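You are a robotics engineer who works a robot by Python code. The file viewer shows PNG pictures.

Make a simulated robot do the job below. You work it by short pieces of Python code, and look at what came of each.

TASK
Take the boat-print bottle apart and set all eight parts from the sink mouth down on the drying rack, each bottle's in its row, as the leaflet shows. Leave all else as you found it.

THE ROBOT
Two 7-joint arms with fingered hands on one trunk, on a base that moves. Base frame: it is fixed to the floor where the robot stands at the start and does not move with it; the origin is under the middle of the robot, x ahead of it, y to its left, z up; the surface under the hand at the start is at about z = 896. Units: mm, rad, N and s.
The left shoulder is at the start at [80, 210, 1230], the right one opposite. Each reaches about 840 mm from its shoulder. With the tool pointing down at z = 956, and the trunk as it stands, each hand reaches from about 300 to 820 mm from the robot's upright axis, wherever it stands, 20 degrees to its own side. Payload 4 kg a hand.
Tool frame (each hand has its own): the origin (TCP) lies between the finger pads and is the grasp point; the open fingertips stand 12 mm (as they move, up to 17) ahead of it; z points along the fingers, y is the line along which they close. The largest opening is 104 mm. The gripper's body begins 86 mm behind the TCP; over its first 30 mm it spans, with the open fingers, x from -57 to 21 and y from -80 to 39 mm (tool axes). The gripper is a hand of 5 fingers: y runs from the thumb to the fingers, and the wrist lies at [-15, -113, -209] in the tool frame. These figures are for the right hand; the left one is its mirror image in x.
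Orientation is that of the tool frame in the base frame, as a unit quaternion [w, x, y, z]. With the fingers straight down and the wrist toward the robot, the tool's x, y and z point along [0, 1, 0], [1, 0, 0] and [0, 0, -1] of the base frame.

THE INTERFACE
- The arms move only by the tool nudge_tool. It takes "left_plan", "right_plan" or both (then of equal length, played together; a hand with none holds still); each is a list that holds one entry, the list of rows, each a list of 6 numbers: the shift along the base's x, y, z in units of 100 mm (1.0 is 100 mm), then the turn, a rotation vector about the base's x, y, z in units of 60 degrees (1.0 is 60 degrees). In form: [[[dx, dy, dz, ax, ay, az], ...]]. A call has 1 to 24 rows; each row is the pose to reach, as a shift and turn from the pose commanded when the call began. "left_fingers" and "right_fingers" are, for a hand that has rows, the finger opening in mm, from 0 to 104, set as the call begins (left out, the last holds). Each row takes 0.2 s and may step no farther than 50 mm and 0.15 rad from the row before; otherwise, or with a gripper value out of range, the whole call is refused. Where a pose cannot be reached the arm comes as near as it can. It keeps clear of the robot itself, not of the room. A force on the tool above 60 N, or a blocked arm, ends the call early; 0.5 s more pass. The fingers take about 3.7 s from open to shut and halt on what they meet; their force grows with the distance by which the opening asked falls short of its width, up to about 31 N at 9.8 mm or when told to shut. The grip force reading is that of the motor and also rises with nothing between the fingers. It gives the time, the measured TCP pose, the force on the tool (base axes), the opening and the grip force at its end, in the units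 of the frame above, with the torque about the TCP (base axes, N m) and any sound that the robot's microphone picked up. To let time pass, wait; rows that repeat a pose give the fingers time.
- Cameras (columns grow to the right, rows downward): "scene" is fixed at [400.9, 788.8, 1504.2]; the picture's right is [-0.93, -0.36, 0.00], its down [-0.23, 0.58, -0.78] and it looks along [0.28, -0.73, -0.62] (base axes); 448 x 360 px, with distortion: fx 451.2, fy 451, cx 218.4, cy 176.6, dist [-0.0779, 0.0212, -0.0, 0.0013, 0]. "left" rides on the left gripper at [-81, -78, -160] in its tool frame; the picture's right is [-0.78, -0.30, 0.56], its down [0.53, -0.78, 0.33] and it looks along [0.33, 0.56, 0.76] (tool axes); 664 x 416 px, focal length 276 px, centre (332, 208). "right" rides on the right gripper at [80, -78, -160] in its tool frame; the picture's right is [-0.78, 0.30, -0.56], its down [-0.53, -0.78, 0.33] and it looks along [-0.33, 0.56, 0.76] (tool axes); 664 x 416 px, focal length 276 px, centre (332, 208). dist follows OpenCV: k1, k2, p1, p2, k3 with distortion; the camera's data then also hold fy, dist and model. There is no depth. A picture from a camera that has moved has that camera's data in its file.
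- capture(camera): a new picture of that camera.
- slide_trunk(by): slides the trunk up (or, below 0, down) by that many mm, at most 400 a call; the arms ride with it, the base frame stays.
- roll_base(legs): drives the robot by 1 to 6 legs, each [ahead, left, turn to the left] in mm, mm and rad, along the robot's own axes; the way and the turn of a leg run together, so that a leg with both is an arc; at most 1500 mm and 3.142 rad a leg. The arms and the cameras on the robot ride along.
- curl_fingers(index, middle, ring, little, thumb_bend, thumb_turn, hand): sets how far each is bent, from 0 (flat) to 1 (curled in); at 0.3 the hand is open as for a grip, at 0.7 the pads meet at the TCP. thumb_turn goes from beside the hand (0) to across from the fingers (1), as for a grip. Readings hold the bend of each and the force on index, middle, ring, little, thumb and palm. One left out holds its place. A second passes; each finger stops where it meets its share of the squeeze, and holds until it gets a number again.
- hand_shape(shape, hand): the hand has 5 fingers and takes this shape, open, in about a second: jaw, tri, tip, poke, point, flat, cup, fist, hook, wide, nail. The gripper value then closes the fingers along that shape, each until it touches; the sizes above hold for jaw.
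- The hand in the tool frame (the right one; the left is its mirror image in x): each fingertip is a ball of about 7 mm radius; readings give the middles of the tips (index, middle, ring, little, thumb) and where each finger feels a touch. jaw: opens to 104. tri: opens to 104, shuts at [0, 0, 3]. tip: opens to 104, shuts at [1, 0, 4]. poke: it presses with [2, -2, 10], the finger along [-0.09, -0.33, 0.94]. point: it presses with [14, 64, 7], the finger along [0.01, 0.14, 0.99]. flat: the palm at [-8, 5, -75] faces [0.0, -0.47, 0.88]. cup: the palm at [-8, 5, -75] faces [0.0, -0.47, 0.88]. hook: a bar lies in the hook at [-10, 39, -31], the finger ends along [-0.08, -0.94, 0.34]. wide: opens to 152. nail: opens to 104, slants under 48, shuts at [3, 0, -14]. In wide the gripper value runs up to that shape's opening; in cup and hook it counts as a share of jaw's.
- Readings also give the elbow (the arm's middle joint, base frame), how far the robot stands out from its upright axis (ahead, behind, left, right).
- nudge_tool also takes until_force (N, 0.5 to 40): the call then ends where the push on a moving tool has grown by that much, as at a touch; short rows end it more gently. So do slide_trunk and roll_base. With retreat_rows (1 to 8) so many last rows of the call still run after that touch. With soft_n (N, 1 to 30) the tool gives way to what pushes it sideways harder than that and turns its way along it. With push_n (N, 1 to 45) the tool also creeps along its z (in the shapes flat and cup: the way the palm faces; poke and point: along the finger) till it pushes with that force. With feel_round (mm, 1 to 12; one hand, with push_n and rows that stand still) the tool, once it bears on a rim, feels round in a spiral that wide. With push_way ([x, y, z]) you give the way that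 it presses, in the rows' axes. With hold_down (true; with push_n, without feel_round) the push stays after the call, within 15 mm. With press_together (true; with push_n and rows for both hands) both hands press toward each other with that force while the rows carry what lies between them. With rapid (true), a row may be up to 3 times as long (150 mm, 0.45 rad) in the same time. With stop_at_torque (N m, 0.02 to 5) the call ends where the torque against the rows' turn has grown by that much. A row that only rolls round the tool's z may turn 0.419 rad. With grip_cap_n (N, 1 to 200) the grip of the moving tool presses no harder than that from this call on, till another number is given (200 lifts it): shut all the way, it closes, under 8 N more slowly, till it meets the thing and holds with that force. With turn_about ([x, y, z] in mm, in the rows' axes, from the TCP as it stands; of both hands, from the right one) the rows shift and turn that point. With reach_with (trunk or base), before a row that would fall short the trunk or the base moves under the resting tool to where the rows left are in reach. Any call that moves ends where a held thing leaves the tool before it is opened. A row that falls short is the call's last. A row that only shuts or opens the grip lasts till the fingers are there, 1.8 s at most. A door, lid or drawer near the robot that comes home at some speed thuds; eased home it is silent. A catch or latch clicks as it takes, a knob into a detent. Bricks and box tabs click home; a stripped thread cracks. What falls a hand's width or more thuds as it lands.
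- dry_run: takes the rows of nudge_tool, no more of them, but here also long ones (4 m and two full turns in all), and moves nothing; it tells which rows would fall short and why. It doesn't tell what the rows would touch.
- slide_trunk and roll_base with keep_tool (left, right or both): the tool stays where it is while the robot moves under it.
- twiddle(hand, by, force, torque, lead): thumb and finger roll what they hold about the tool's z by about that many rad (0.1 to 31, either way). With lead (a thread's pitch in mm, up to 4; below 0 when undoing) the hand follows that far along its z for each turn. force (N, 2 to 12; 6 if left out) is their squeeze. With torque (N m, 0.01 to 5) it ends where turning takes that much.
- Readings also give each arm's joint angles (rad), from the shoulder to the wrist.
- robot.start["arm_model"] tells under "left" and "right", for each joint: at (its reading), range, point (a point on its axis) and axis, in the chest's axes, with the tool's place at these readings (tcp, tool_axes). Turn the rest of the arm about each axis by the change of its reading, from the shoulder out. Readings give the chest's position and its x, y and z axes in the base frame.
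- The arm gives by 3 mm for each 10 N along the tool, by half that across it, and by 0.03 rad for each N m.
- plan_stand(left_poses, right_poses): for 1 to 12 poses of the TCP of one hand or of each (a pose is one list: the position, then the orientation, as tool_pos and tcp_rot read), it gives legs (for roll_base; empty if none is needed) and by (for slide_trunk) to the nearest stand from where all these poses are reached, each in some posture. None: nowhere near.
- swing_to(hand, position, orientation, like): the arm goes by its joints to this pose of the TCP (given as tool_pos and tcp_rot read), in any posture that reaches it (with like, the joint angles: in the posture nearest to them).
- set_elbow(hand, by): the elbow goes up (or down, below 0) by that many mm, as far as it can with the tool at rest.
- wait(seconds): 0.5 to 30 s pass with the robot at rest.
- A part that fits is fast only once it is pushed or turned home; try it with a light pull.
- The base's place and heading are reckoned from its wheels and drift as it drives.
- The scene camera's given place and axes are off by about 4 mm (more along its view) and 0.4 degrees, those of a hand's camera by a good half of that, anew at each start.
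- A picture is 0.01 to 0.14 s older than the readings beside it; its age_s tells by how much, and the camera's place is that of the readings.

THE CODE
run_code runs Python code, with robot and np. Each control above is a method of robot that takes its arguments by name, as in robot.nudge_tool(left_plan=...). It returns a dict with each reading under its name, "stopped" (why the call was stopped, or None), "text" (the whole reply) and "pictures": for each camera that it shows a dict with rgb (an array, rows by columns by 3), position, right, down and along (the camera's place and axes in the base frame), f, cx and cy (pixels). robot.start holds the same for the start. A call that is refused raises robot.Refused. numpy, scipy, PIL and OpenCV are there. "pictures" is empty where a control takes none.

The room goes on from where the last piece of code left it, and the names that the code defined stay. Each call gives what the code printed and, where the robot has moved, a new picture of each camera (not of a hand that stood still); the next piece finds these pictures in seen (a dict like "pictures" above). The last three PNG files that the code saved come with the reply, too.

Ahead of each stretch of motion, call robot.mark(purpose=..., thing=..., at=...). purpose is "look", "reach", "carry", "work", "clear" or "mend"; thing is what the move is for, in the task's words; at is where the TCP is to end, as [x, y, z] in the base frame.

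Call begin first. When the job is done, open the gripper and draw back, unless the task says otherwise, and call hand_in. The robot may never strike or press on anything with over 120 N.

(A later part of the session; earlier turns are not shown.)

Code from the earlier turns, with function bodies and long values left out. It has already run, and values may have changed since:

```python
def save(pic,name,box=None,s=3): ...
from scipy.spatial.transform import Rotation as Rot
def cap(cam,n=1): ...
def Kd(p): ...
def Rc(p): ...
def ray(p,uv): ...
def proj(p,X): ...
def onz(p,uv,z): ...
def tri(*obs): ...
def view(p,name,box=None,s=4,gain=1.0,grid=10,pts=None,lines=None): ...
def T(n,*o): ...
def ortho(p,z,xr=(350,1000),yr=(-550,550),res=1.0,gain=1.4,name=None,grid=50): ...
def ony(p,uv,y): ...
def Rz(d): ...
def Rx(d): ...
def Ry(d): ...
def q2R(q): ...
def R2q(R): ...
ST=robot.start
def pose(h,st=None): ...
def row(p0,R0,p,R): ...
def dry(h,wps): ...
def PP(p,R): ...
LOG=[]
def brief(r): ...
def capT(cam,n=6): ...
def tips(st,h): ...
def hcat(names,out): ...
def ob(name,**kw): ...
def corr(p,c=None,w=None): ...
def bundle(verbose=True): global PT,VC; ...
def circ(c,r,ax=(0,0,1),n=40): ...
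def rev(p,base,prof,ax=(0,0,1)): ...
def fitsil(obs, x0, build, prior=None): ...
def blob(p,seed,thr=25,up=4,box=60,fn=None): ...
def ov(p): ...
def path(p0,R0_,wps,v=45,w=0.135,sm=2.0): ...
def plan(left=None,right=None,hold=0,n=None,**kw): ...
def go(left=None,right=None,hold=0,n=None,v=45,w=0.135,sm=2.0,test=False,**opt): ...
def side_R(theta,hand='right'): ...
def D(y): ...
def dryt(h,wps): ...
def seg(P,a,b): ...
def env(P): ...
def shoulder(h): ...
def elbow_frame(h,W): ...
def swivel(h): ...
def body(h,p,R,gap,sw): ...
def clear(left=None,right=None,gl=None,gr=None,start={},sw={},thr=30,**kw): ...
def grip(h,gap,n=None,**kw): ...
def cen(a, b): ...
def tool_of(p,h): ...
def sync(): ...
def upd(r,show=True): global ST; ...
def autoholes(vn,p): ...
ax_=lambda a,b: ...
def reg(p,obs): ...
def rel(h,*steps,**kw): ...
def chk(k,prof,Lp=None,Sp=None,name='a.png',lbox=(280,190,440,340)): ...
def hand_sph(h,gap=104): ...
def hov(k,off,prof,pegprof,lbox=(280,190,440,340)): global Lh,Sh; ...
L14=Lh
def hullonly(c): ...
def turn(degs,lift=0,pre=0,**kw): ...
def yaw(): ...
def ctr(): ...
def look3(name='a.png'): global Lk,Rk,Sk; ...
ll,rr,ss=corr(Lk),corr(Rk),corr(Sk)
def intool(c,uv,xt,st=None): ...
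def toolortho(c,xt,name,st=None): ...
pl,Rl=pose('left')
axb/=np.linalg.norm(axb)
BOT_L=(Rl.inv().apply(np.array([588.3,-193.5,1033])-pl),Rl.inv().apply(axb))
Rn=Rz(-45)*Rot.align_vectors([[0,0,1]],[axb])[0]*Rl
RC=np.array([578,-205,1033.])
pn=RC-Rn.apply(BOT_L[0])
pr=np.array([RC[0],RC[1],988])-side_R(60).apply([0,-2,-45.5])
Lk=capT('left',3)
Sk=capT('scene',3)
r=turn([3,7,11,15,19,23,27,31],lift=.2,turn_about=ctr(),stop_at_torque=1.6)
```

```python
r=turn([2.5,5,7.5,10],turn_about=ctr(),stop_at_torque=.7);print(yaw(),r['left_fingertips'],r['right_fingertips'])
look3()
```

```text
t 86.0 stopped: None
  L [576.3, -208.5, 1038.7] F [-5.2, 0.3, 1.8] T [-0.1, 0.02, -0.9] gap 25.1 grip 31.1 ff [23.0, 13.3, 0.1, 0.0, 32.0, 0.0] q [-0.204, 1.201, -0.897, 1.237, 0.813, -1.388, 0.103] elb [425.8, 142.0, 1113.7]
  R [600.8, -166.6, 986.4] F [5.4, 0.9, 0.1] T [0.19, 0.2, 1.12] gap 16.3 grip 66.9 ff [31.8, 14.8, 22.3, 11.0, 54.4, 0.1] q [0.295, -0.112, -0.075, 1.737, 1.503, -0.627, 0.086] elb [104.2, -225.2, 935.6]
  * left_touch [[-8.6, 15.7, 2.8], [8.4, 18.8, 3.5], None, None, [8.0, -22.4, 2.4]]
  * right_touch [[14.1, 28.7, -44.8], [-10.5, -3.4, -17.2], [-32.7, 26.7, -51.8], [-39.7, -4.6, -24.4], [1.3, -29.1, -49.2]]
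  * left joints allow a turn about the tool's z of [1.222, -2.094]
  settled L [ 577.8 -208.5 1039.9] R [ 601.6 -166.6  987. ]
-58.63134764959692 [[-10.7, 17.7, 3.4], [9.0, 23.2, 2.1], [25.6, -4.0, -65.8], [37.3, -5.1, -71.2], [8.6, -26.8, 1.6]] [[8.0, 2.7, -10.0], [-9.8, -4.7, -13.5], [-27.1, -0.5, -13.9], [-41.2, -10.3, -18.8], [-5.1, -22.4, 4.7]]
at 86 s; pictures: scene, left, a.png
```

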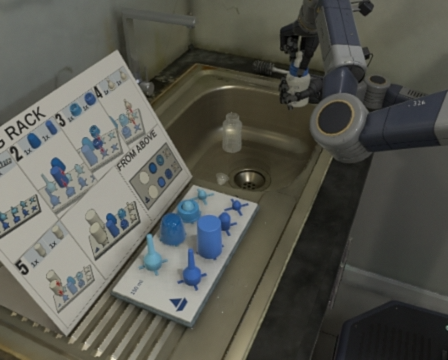

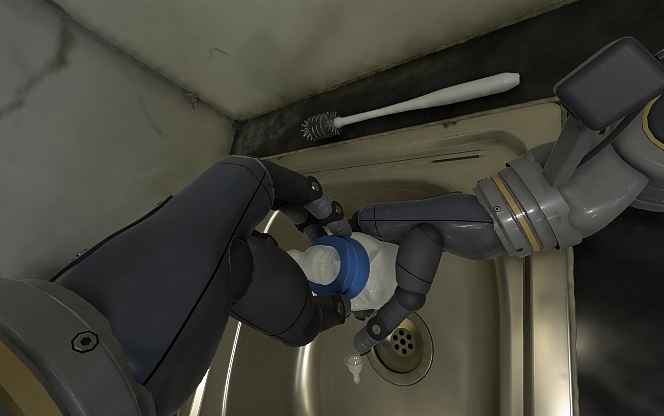

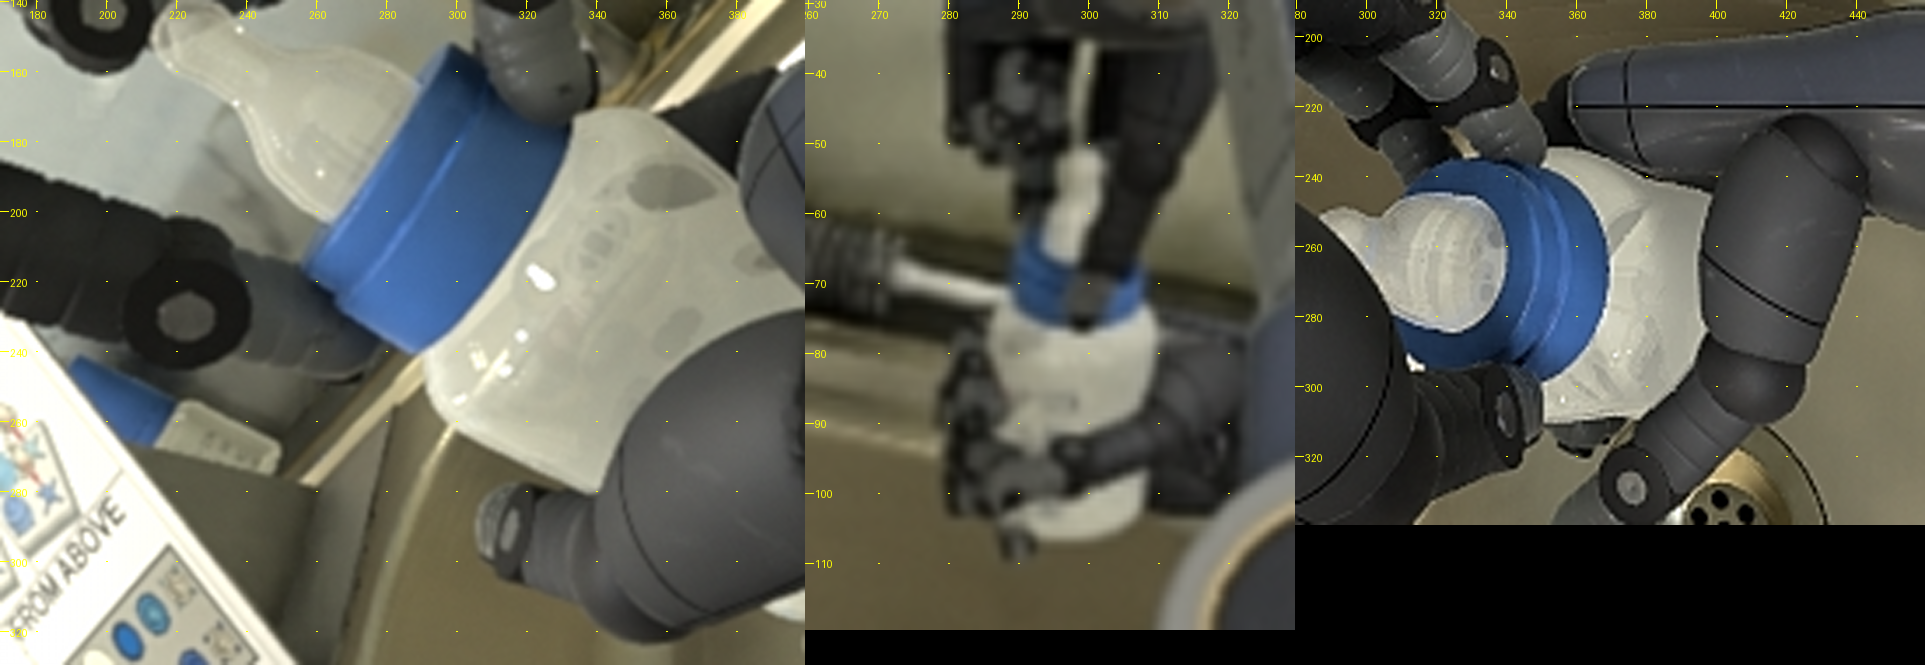

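```python
L19=capT('left',16);R19=capT('right',16)
view(L19,'b.png',(285,215,395,320),9,2.0);view(R19,'c.png',(235,135,355,250),8,1.7);hcat(['b.png','c.png'],'a.png')
view(L14,'d.png',(0,0,260,260),5,1.6,grid=0)
print(LOG[-1])
```

```text
clock: 86.0
left_tool_pos: [576.3, -208.5, 1038.7]
left_tcp_rot: [-0.01, 0.962, 0.27, 0.024]
left_ft_force: [-5.2, 0.3, 1.8]
left_ft_torque: [-0.1, 0.02, -0.9]
left_finger_gap: 25.1
left_grip_force: 31.1
left_shape: tri
left_bend: [0.62, 0.58, 1.0, 1.0, 0.58, 1.0]
left_finger forces: [23.0, 13.3, 0.1, 0.0, 32.0, 0.0]
left_fingertips: [[-10.7, 17.7, 3.4], [9.0, 23.2, 2.1], [25.6, -4.0, -65.8], [37.3, -5.1, -71.2], [8.6, -26.8, 1.6]]
left_touch: [[-8.6, 15.7, 2.8], [8.4, 18.8, 3.5], -, -, [8.0, -22.4, 2.4]]
left_joint angles: [-0.204, 1.201, -0.897, 1.237, 0.813, -1.388, 0.103]
left_elbow: [425.8, 142.0, 1113.7]
right_tool_pos: [600.8, -166.6, 986.4]
right_tcp_rot: [-0.356, 0.609, 0.353, 0.614]
right_ft_force: [5.4, 0.9, 0.1]
right_ft_torque: [0.19, 0.2, 1.12]
right_finger_gap: 16.3
right_grip_force: 66.9
right_shape: fingers
right_bend: [0.75, 0.78, 0.76, 0.77, 0.66, 1.0]
right_finger forces: [31.8, 14.8, 22.3, 11.0, 54.4, 0.1]
right_fingertips: [[8.0, 2.7, -10.0], [-9.8, -4.7, -13.5], [-27.1, -0.5, -13.9], [-41.2, -10.3, -18.8], [-5.1, -22.4, 4.7]]
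right_touch: [[14.1, 28.7, -44.8], [-10.5, -3.4, -17.2], [-32.7, 26.7, -51.8], [-39.7, -4.6, -24.4], [1.3, -29.1, -49.2]]
right_joint angles: [0.295, -0.112, -0.075, 1.737, 1.503, -0.627, 0.086]
right_elbow: [104.2, -225.2, 935.6]
left joints allow a turn about the tool's z of: [1.222, -2.094]
trunk travel left (down, up): [-606.0, 234.0]
robot x, y, heading: [78.4, -31.1, -0.001]
stands out: [562.0, 270.0, 285.0, 311.0]
chest position: [79.0, -30.3, 1231.5]
chest axes: [[1.0, 0.0006, -0.0024], [-0.0006, 1.0, 0.0007], [0.0024, -0.0007, 1.0]]
at 86 s; pictures: a.png, d.png
```

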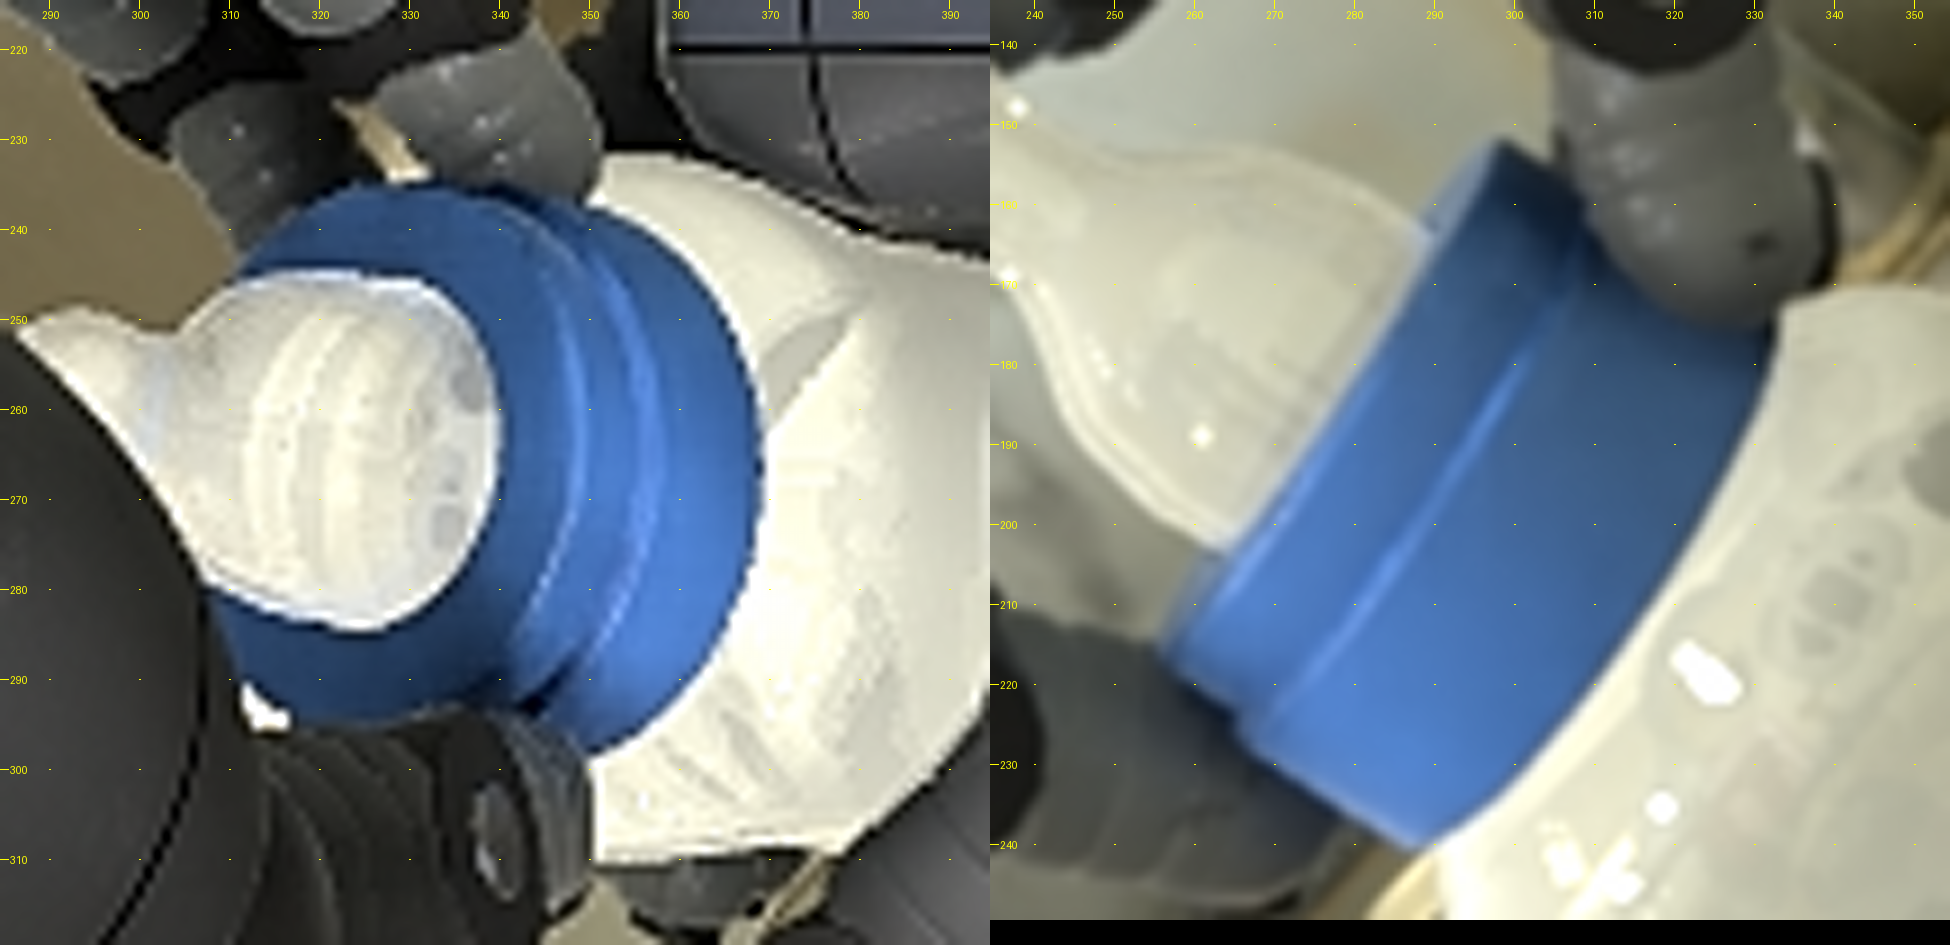

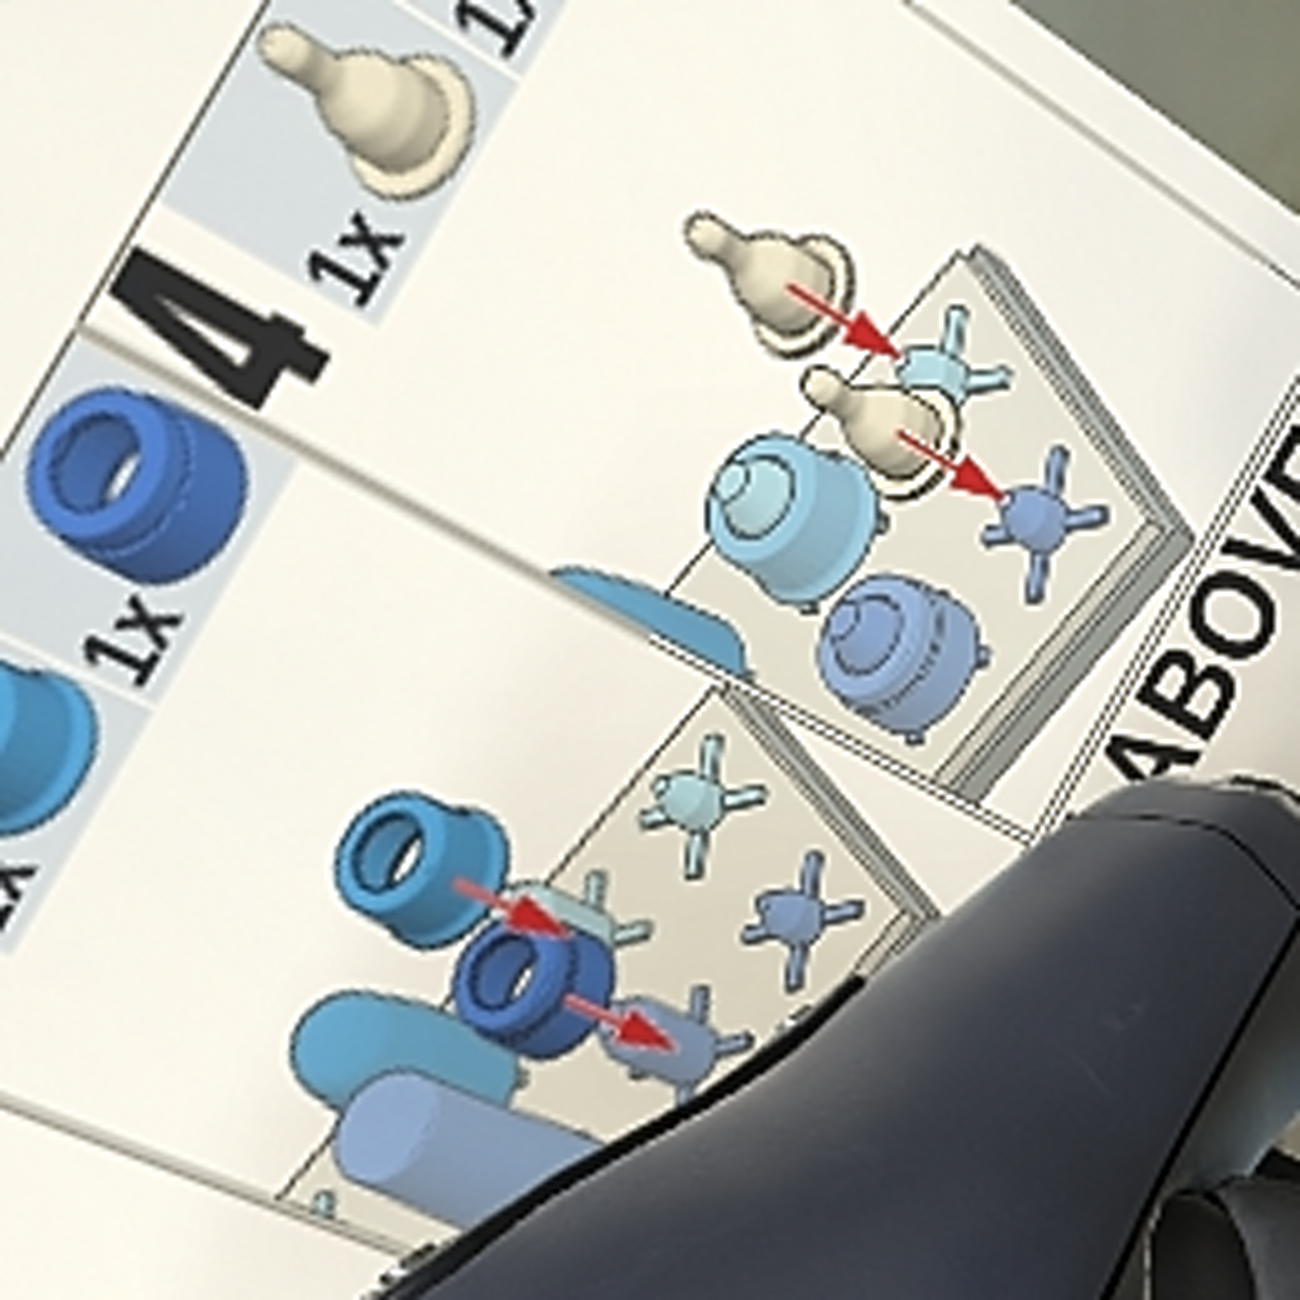

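```python
r=upd(robot.curl_fingers(index=1,middle=1,thumb_bend=1,hand='left'));print(r['left_bend'],r['left_fingertips'])
```

```text
t 87.1 stopped: None
  L [575.8, -210.7, 1040.8] F [-6.1, -3.4, 3.9] T [0.09, 0.19, -0.46] gap 35.1 grip 19.8 ff [16.9, 7.8, 0.1, 0.0, 14.6, 0.1] q [-0.211, 1.208, -0.897, 1.232, 0.812, -1.395, 0.117] elb [429.8, 139.6, 1112.8]
  R [601.8, -166.0, 986.7] F [5.7, 4.2, -0.1] T [-0.04, 0.07, 0.68] gap 16.8 grip 65.8 ff [28.9, 14.5, 23.4, 12.1, 52.9, 0.1] q [0.291, -0.115, -0.082, 1.738, 1.499, -0.607, 0.072] elb [103.7, -225.5, 936.8]
  * left_mean force [-5.64, -2.49, 3.39]
  * left_touch [[-6.7, 13.0, 5.8], [10.0, 16.6, 2.9], None, None, [7.4, -25.9, 2.3]]
  * right_mean force [5.08, 2.35, -0.05]
  * right_touch [[14.1, 26.8, -45.2], [-10.4, -3.0, -18.0], [-33.0, 26.9, -50.6], [-39.7, -3.9, -25.5], [1.7, -28.2, -50.0]]
  settled L [ 575.5 -209.7 1040.3] R [ 600.8 -165.2  986.2]
[0.62, 0.61, 1.0, 1.0, 0.32, 1.0] [[-7.8, 16.4, 4.6], [10.8, 19.8, 2.7], [25.6, -4.0, -65.8], [37.3, -5.1, -71.2], [8.8, -30.7, 6.8]]
at 87 s; pictures: scene, left
```

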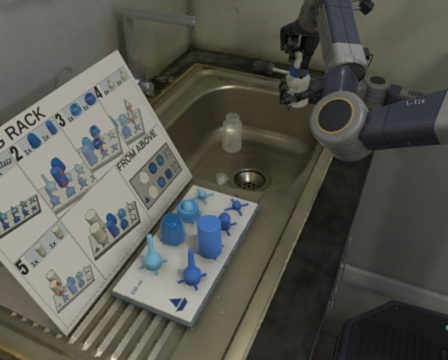

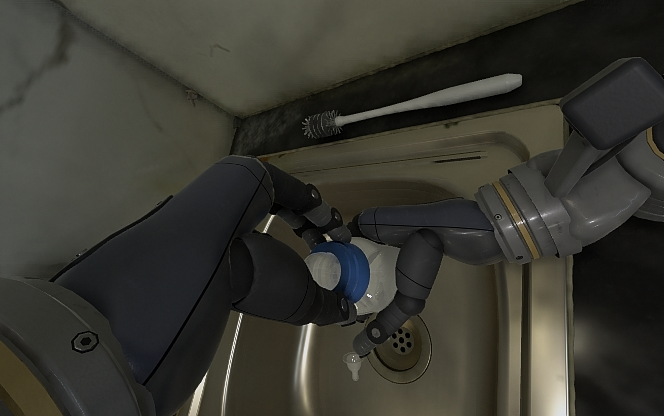

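```python
robot.mark(purpose='mend',thing='screw ring of the boat-print bottle, new grip',at=[576,-205,1038])
r=grip('left',60,n=1);print(r['left_shape'],r['left_fingertips'],r['right_fingertips'])
def ringfit(x0,name='a.png'):
    global ll,rr,ss
    ll,rr,ss=[corr(capT(c,4)) for c in('left','right','scene')]
    oc=[]
    for c,thr in((rr,30),(ll,25),(ss,20)):
        try:
            b=np.array(x0[:3])+[0,0,6];dv=c['position']-b;dv[2]=0;dv/=np.linalg.norm(dv)
            cand=[proj(c,b+Rz(a).apply(dv)*21) for a in(0,25,-25,50,-50)];im=c['rgb']
            sd=max(cand,key=lambda q:im[int(q[1]),int(q[0]),2]-im[int(q[1]),int(q[0]),0])
            oc.append((c,hullonly(blob(c,sd,thr))))
        except Exception as ex: print('skip',ex)
    pr=[(0,21.2),(12,21.2),(19.3,19.5)]
    x,e=fitsil(oc,list(x0),lambda x:(x[:3],pr,ax_(x[3],x[4])),prior=[9,9,9,2,2]);print('ring',x,e)
    pr=pr+[(50,5)]
    for c,n,hw,s in((rr,'b.png',85,4),(ll,'c.png',65,5),(ss,'d.png',35,8)):
        u,v=proj(c,x[:3]+[0,0,12]);view(c,n,(u-hw,v-hw,u+hw,v+hw),s,1.6,lines=rev(c,x[:3],pr,ax_(x[3],x[4])),grid=20)
    hcat(['b.png','c.png','d.png'],name);return x
xr=ringfit([576,-205,1027,0,0])
```

```text
t 87.8 stopped: None
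  L [577.0, -209.9, 1040.8] F [-1.3, -3.6, 1.5] T [-0.08, -0.03, -0.02] gap 59.2 grip 0.0 ff [3.1, 0.3, 0.0, 0.0, 0.4, 0.1] q [-0.209, 1.204, -0.899, 1.236, 0.799, -1.391, 0.131] elb [429.8, 138.6, 1111.2]
  R [601.0, -166.6, 987.5] F [1.1, 2.3, -0.4] T [-0.08, 0.03, 0.0] gap 16.8 grip 64.2 ff [27.6, 13.9, 21.4, 10.9, 54.5, 0.1] q [0.29, -0.12, -0.086, 1.745, 1.494, -0.588, 0.079] elb [104.1, -225.0, 937.0]
  * left_mean force [-5.02, -4.09, 3.37]
  * left_touch [[-7.7, 14.0, 6.2], None, None, None, [6.1, -26.6, -1.8]]
  * right_mean force [5.03, 4.24, -0.08]
  * right_touch [[14.0, 27.6, -45.0], [-9.8, -2.2, -17.7], [-33.3, 27.2, -50.0], [-39.7, -3.8, -25.1], [-1.1, -27.4, -37.5]]
  * left joints allow a turn about the tool's z of [1.222, -2.094]
  settled L [ 577.2 -209.3 1039.8] R [ 602.4 -166.2  987.8]
tri [[-8.7, 19.7, 6.3], [10.9, 21.9, 3.1], [25.6, -4.0, -65.8], [37.3, -5.1, -71.2], [8.9, -32.0, 6.3]] [[8.0, 2.7, -10.0], [-9.8, -4.7, -13.5], [-27.1, -0.5, -13.9], [-41.2, -10.3, -18.8], [-6.2, -22.2, 4.3]]
ring [ 577.8 -202.6 1027.1    5.3    3.2] 3.099715593733466
at 88 s; pictures: scene, left, a.png
```

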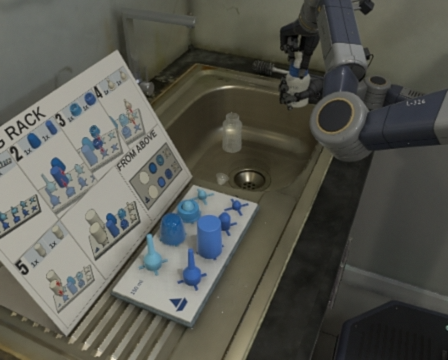

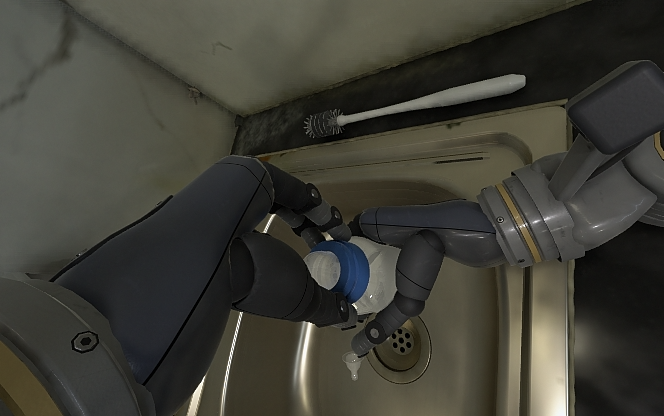

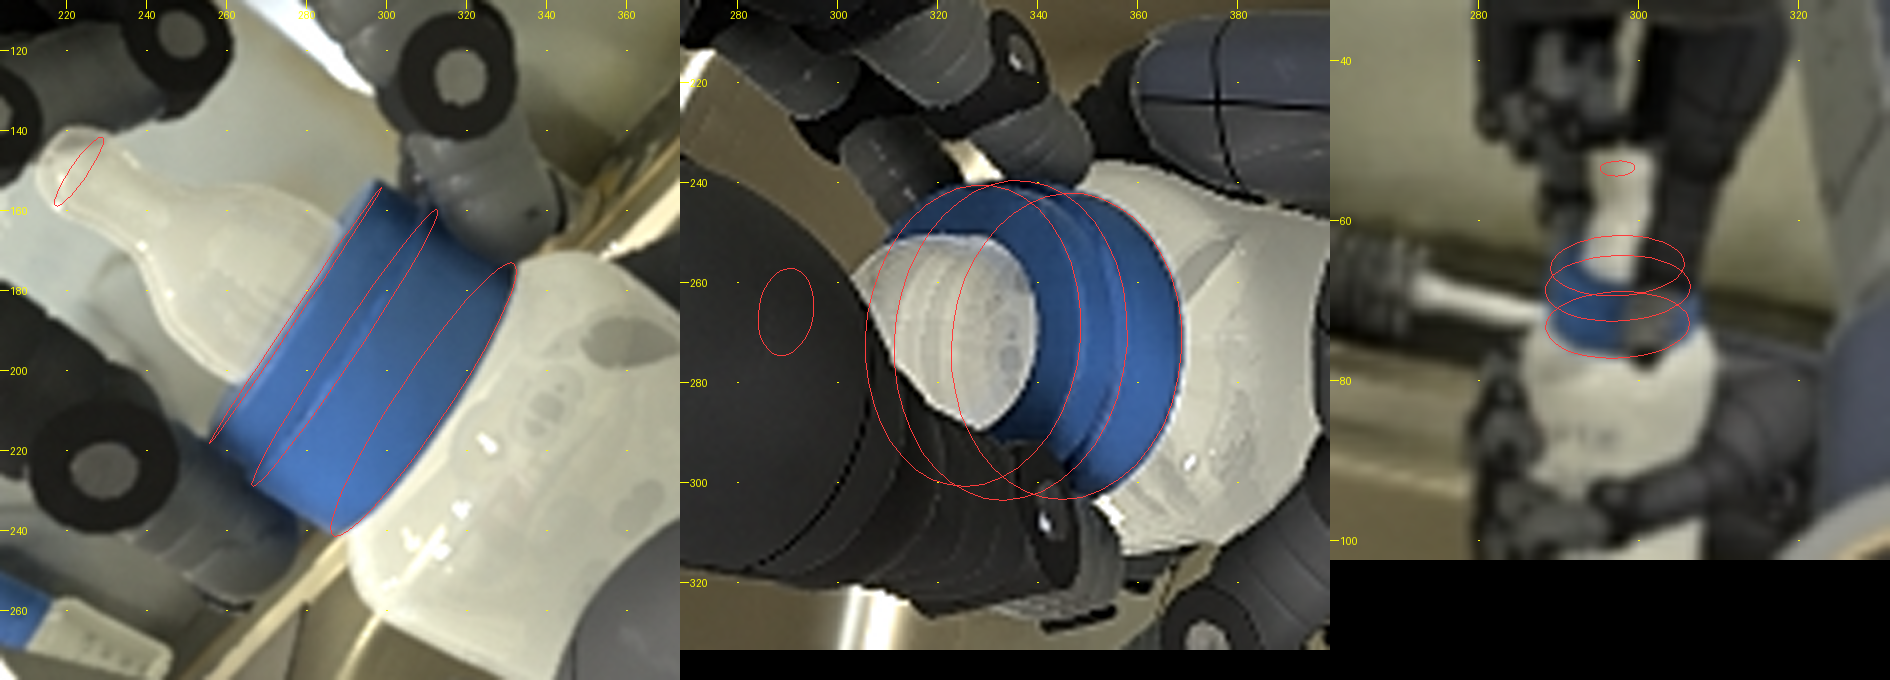

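```python
r=upd(robot.nudge_tool(left_plan=[[[0]*6,[0]*6,[.003,.015,0,0,0,0],[.006,.035,0,0,0,0],[.01,.06,0,0,0,0]]],left_fingers=74));print(r['left_bend'],r['left_fingertips'])
xr=ringfit([577,-203,1027,3,2])
```

```text
t 89.3 stopped: None
  L [579.4, -201.7, 1038.7] F [0.1, -0.2, -1.0] T [0.0, 0.01, 0.0] gap 74.2 grip 0.0 ff [0.1, 0.1, 0.1, 0.0, 0.0, 0.0] q [-0.19, 1.196, -0.897, 1.255, 0.796, -1.398, 0.124] elb [428.1, 146.2, 1109.5]
  R [600.3, -168.8, 988.2] F [0.8, -0.8, 0.3] T [0.0, 0.02, 0.03] gap 16.7 grip 64.1 ff [28.1, 13.7, 21.3, 10.1, 54.6, 0.0] q [0.291, -0.129, -0.086, 1.751, 1.503, -0.579, 0.072] elb [102.6, -225.4, 936.0]
  * right_touch [[13.6, 27.2, -45.4], [-9.5, -2.1, -18.4], [-33.0, 27.2, -50.2], [-40.5, -3.4, -25.2], [1.7, -28.4, -49.8]]
  * left joints allow a turn about the tool's z of [1.222, -2.094]
  settled L [ 580.4 -200.6 1039. ] R [ 601.4 -167.1  987.2]
[0.41, 0.41, 0.95, 0.96, 0.42, 0.99] [[-9.0, 43.9, 3.9], [8.6, 44.7, 3.7], [25.1, -7.4, -56.3], [36.4, -8.4, -61.7], [-0.4, -44.7, 2.9]]
ring [ 576.9 -203.8 1026.8    3.     2. ] 2.0730463210257395
at 89 s; pictures: scene, left, a.png
```

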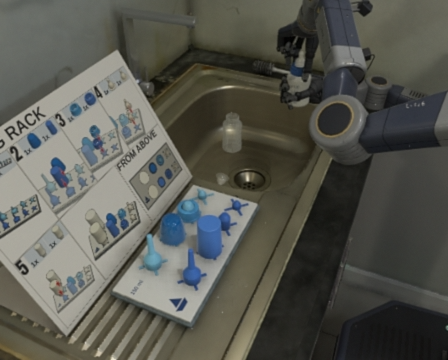

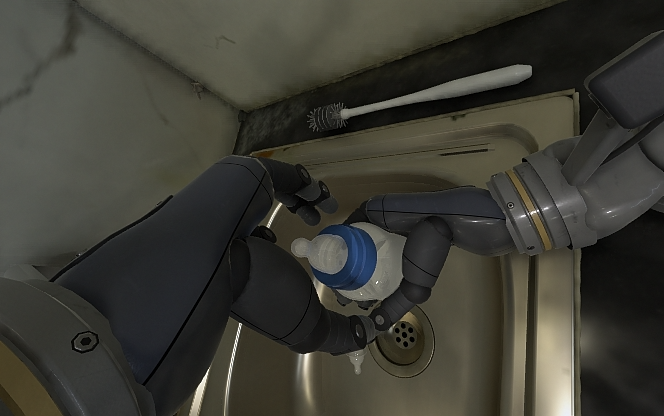

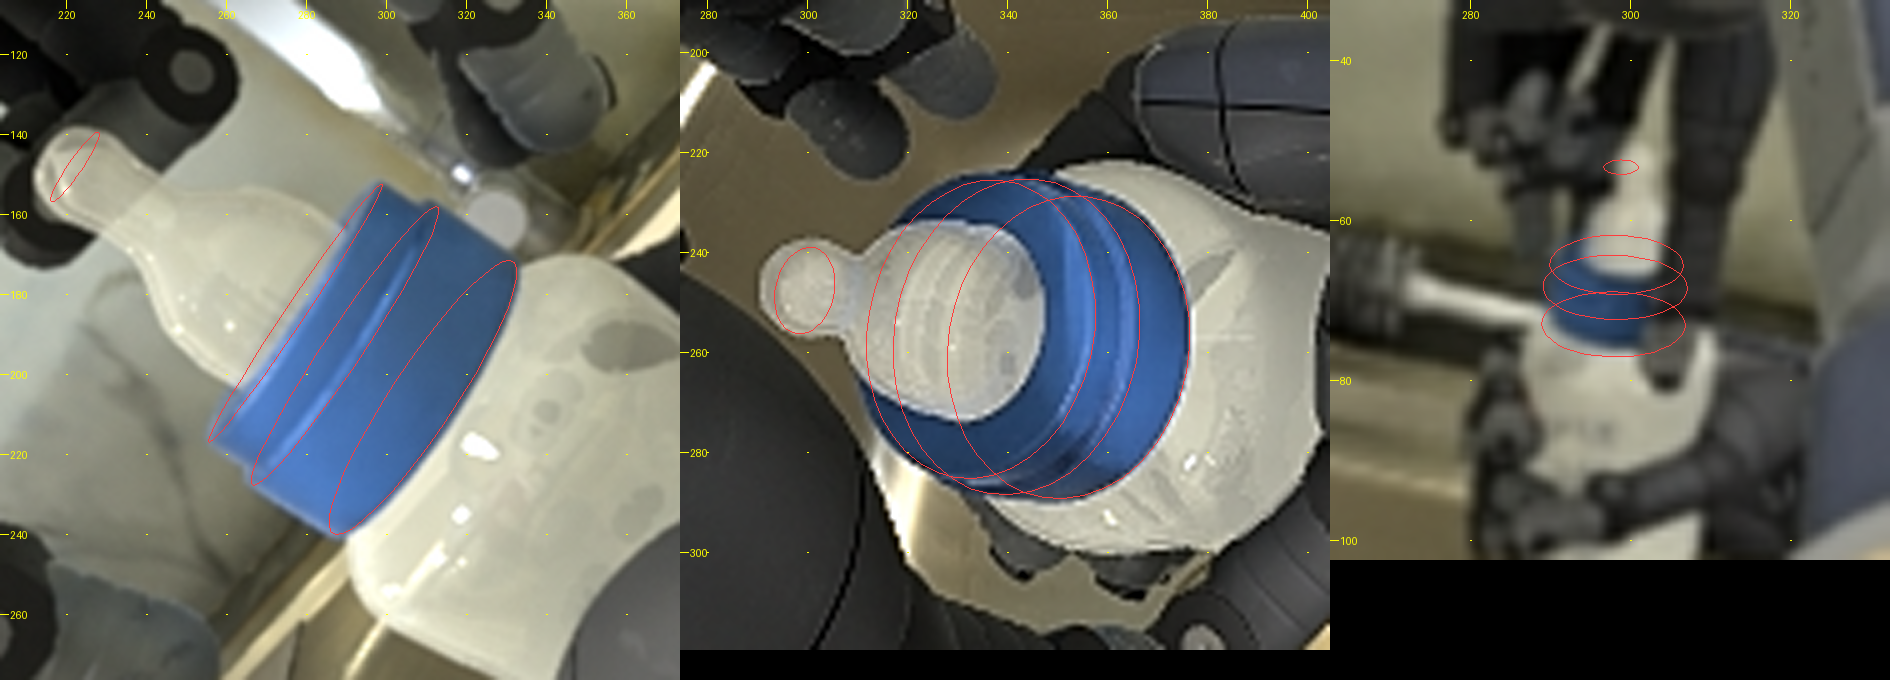

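```python
AX=np.array(ax_(2,1.5));AX/=np.linalg.norm(AX);TILT=Rot.align_vectors([AX],[[0,0,1]])[0]
C=np.array([577.2,-203.6,1039.])
r=go([(C,TILT*D(-60),5)],sm=1)
r=grip('left',0,n=1,grip_cap_n=200)
robot.mark(purpose='work',thing='screw ring of the boat-print bottle, light pull',at=[577,-203,1046])
r=upd(robot.nudge_tool(left_plan=[[[0]*6]+[list(map(float,AX*.015*i))+[0,0,0] for i in range(1,9)]],until_force=20));print(r['left_fingertips'])
look3()
```

```text
t 90.2 stopped: None
  L [575.3, -205.3, 1039.2] F [-0.5, -0.5, 0.2] T [-0.02, 0.0, -0.02] gap 74.0 grip 0.0 ff [0.0, 0.1, 0.0, 0.1, 0.1, 0.0] q [-0.178, 1.175, -0.843, 1.22, 0.895, -1.375, 0.044] elb [425.4, 145.3, 1102.9]
  R [600.3, -169.0, 988.3] F [-0.6, -1.2, -0.8] T [0.0, 0.02, -0.02] gap 16.7 grip 63.9 ff [28.1, 13.8, 21.3, 10.1, 54.8, 0.0] q [0.291, -0.129, -0.086, 1.751, 1.503, -0.579, 0.072] elb [102.6, -225.4, 936.0]
  * right_touch [[14.0, 27.1, -45.2], [-10.2, -1.6, -18.3], [-32.9, 27.3, -50.1], [-40.3, -4.2, -24.6], [2.3, -28.0, -49.8]]
  * left joints allow a turn about the tool's z of [1.222, -2.094]
  settled L [ 577.  -203.3 1039.2] R [ 601.4 -167.3  987.2]
t 92.5 stopped: None
  L [576.0, -206.3, 1038.7] F [0.6, -0.2, 1.1] T [0.02, 0.03, -0.07] gap 31.9 grip 31.1 ff [15.1, 13.1, 0.0, 0.0, 27.8, 0.0] q [-0.18, 1.176, -0.841, 1.218, 0.897, -1.375, 0.042] elb [425.4, 145.3, 1102.9]
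  R [600.2, -168.5, 988.2] F [-0.6, 0.8, -0.7] T [-0.08, -0.08, 0.03] gap 16.8 grip 64.4 ff [27.1, 13.9, 21.9, 10.3, 55.3, 0.0] q [0.291, -0.129, -0.086, 1.751, 1.504, -0.579, 0.068] elb [102.6, -225.4, 936.0]
  * left_mean force [0.23, -0.44, 0.22]
  * left_touch [[-8.6, 19.5, 4.4], [9.1, 20.4, 3.9], None, None, [-0.1, -19.8, 3.5]]
  * right_mean force [-0.14, 0.14, -0.08]
  * right_touch [[14.1, 27.1, -44.6], [-10.5, -3.1, -18.3], [-32.5, 27.0, -49.5], [-39.4, -4.6, -24.7], [2.4, -28.3, -50.1]]
  * left joints allow a turn about the tool's z of [1.222, -2.094]
  settled L [ 576.8 -203.9 1039.7] R [ 601.3 -166.7  987.3]
t 94.6 stopped: None
  L [577.0, -204.9, 1047.8] F [1.0, -1.2, -12.8] T [-0.03, 0.07, -0.05] gap 30.6 grip 31.1 ff [14.6, 12.5, 0.0, 0.0, 26.3, 0.0] q [-0.173, 1.201, -0.853, 1.216, 0.92, -1.381, 0.051] elb [430.2, 147.3, 1111.3]
  R [601.1, -168.1, 993.6] F [-0.3, 1.8, 13.0] T [-0.53, 0.27, -0.01] gap 16.8 grip 63.6 ff [28.1, 13.7, 20.7, 8.6, 55.4, 0.0] q [0.29, -0.124, -0.084, 1.77, 1.461, -0.581, 0.108] elb [102.9, -224.8, 937.2]
  * left_touch [[-8.6, 20.6, 2.9], [8.8, 19.9, 3.6], None, None, [-0.2, -21.0, 2.7]]
  * right_touch [[13.7, 27.1, -45.0], [-9.5, -3.6, -17.6], [-33.4, 27.3, -49.2], [-40.4, -3.9, -25.0], [1.2, -28.5, -49.8]]
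  * left joints allow a turn about the tool's z of [1.222, -2.094]
  settled L [ 577.4 -203.8 1046.3] R [ 601.8 -168.9  992.7]
[[-9.3, 24.4, 3.5], [9.0, 24.0, 4.2], [24.9, -5.4, -65.2], [37.2, -5.1, -71.3], [1.0, -25.6, 3.1]]
at 95 s; pictures: scene, right, left, a.png
```

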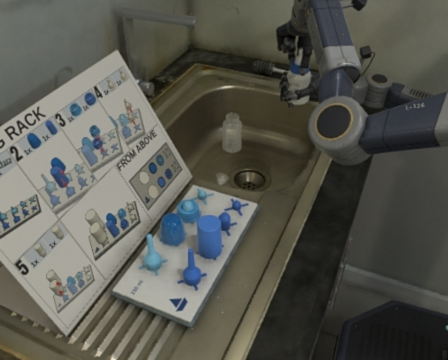

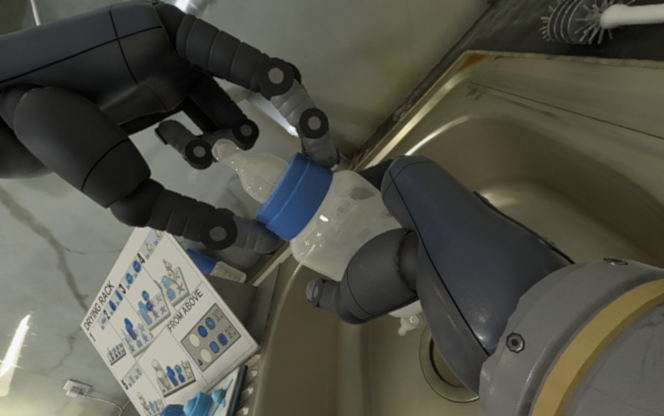

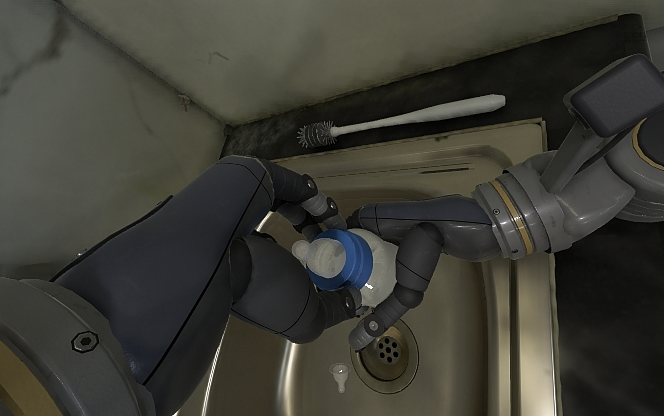

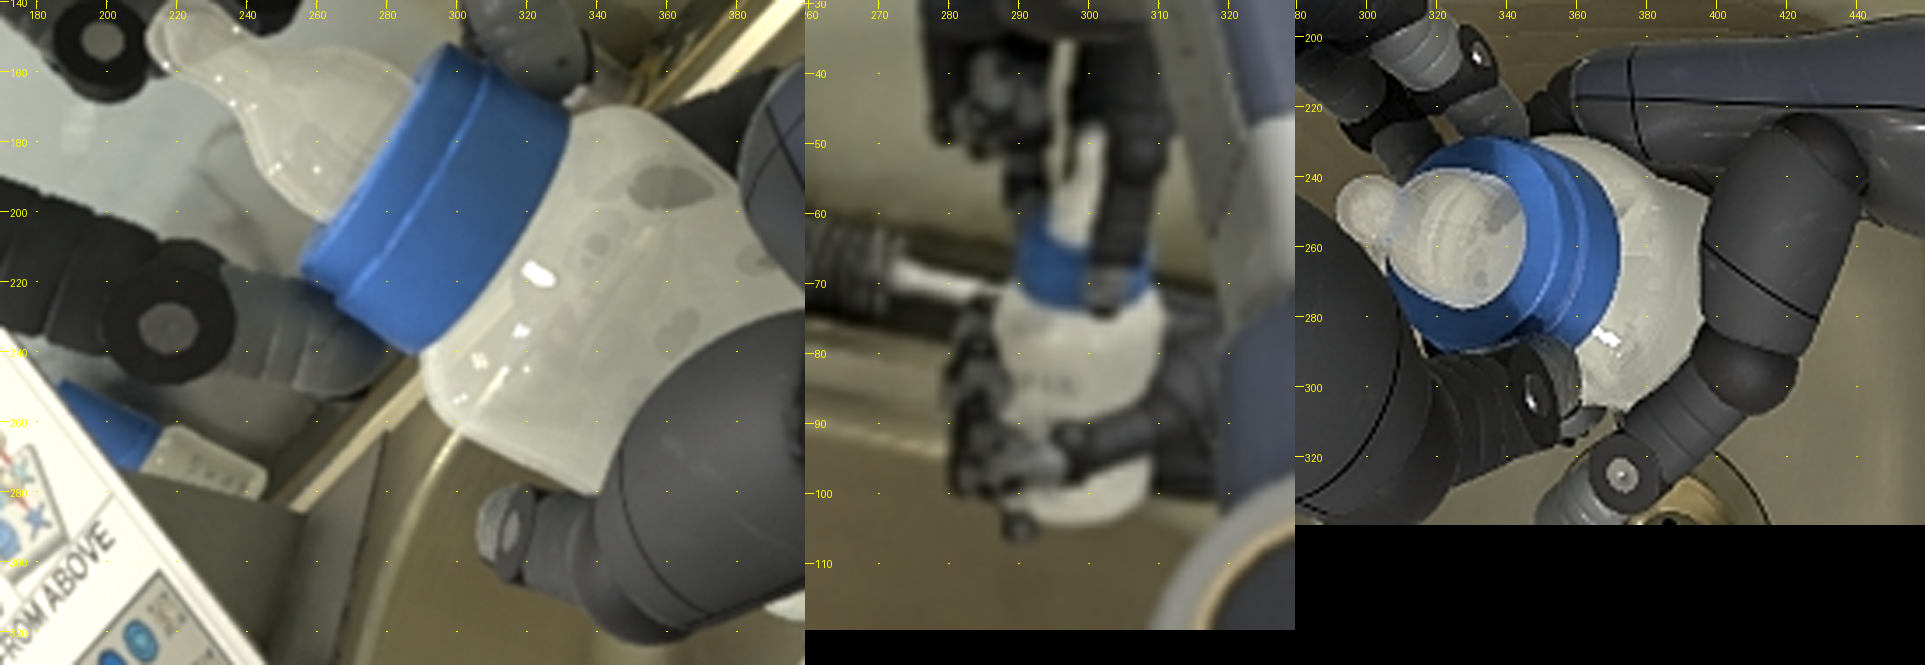

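```python
r=upd(robot.nudge_tool(left_plan=[[list(map(float,AX*.02*i))+[0,0,0] for i in range(1,6)]],until_force=10));print(r['left_fingertips'])
look3()
```

```text
t 96.5 stopped: stopped in row 5 (left hand): the force on the tool changed by as much as was asked; the commanded pose now lies on the row's line, as far along as the tool got
  L [576.8, -205.3, 1052.7] F [1.0, -0.3, -5.1] T [-0.07, -0.02, -0.07] gap 29.6 grip 30.9 ff [14.9, 12.8, 0.0, 0.1, 27.8, 0.0] q [-0.176, 1.21, -0.845, 1.216, 0.922, -1.388, 0.051] elb [431.1, 146.8, 1112.1]
  R [600.8, -168.7, 998.5] F [-1.3, 0.0, 5.8] T [-0.16, 0.03, 0.05] gap 16.8 grip 64.6 ff [28.9, 13.6, 20.9, 10.0, 55.7, 0.1] q [0.288, -0.117, -0.08, 1.792, 1.408, -0.586, 0.159] elb [98.5, -224.5, 938.4]
  * left_touch [[-8.2, 21.0, 3.8], [9.1, 20.4, 3.8], None, None, [-0.4, -21.1, 3.9]]
  * right_touch [[12.9, 27.1, -44.9], [-10.6, -3.3, -18.2], [-33.0, 27.7, -49.8], [-39.0, -3.7, -25.1], [1.9, -28.4, -49.8]]
  * left joints allow a turn about the tool's z of [1.222, -2.094]
  * stopped in row 5 (left hand) the force on the tool changed by as much as was asked; the commanded pose now lies on the row's line, as far along as the tool got
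  settled L [ 577.6 -204.9 1053.1] R [ 602.7 -168.8  998.4]
[[-9.3, 24.4, 3.5], [9.0, 24.0, 4.2], [24.9, -5.4, -65.2], [37.2, -5.1, -71.3], [1.2, -26.1, 3.0]]
at 96 s; pictures: scene, right, left, a.png
```

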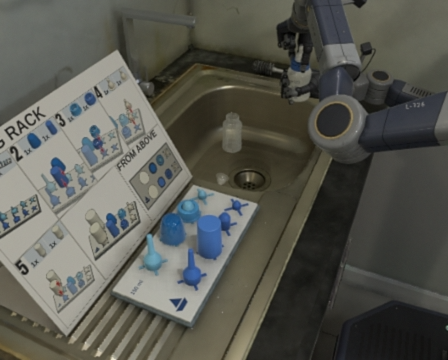

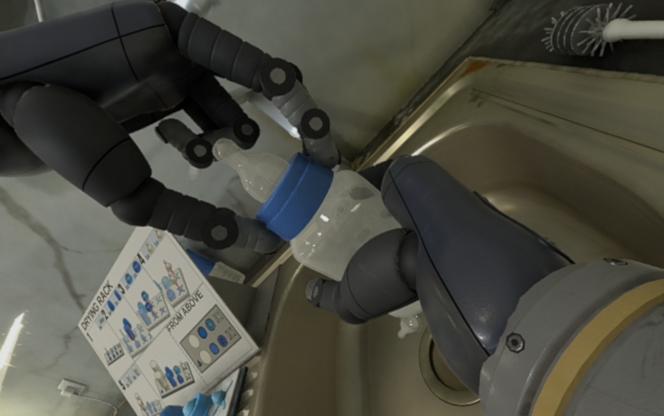

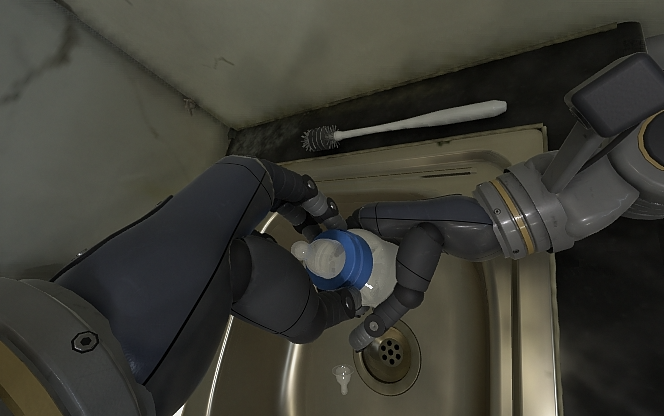

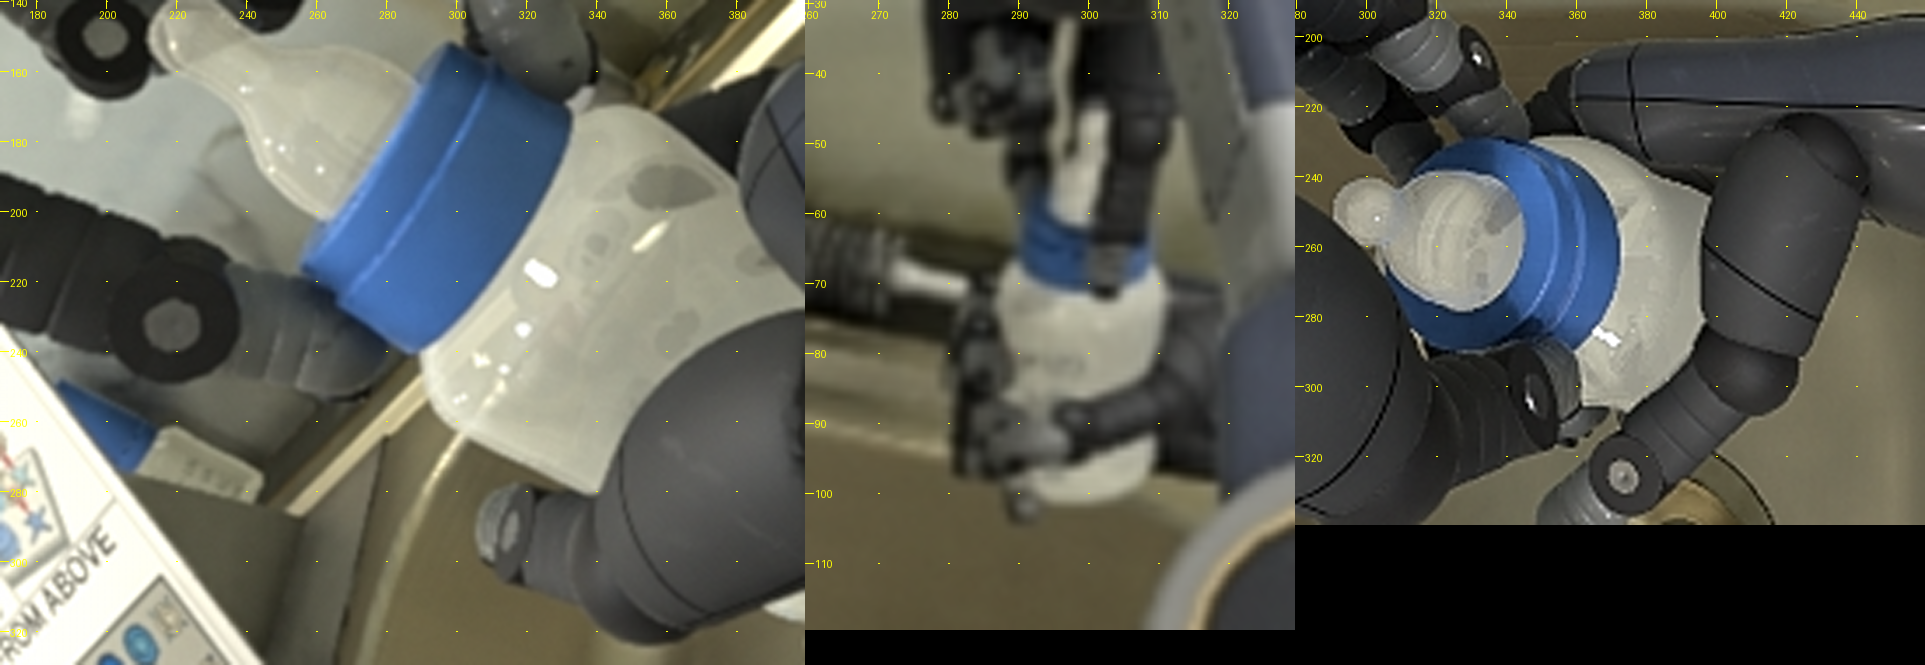

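```python
def turn2(degs,offx,dz,c0=(0,0,3),**kw):
    # rotate about the ring axis; offx: hand offset along its own x; dz along axis
    p,R=pose('left');c=R.apply(c0);rows=[]
    for d,o,z in zip(degs,offx,dz):
        Q=Rot.from_rotvec(AX*np.radians(d));sh=c-Q.apply(c)+(Q*R).apply([o,0,0])+AX*z
        rows.append([float(a) for a in list(sh/100)+list(AX*d/60)])
    return upd(robot.nudge_tool(left_plan=[rows],**kw))
robot.mark(purpose='work',thing='screw ring of the boat-print bottle, unscrewed',at=[577,-204,1049])
r=turn2([3,9,15,21,27,33,39,45],[0,1,2,3,4,5,5,5],[-3,-4,-4,-4,-4,-4,-4,-4]);print(yaw(),r['left_fingertips'])
look3()
```

```text
t 98.4 stopped: None
  L [576.5, -203.9, 1049.6] F [-1.8, -7.3, -1.4] T [-0.2, -0.12, -0.97] gap 25.3 grip 31.3 ff [23.8, 16.2, 0.1, 0.0, 31.6, 0.1] q [-0.305, 1.229, -0.923, 1.269, 0.487, -1.628, 0.902] elb [426.1, 110.8, 1116.9]
  R [600.6, -164.0, 996.1] F [1.2, 7.8, 0.6] T [-0.25, 0.22, 0.87] gap 16.9 grip 66.4 ff [28.6, 15.6, 21.9, 11.2, 55.8, 0.0] q [0.286, -0.106, -0.08, 1.777, 1.414, -0.621, 0.154] elb [104.8, -224.9, 931.3]
  * left_touch [[-8.8, 16.6, 4.3], [8.9, 22.0, 5.0], None, None, [11.5, -18.8, 1.3]]
  * right_touch [[13.6, 26.9, -45.5], [-10.1, -3.1, -17.6], [-33.3, 27.2, -50.5], [-40.4, -4.3, -26.3], [1.2, -29.5, -49.2]]
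  * left joints allow a turn about the tool's z of [1.92, -1.396]
  settled L [ 577.8 -203.2 1049.6] R [ 601.1 -162.4  996.3]
-16.820549755598975 [[-12.3, 19.0, 2.5], [9.9, 25.5, 4.5], [24.9, -5.4, -65.2], [37.2, -5.1, -71.3], [12.5, -23.9, 1.0]]
at 98 s; pictures: scene, right, left, a.png
```

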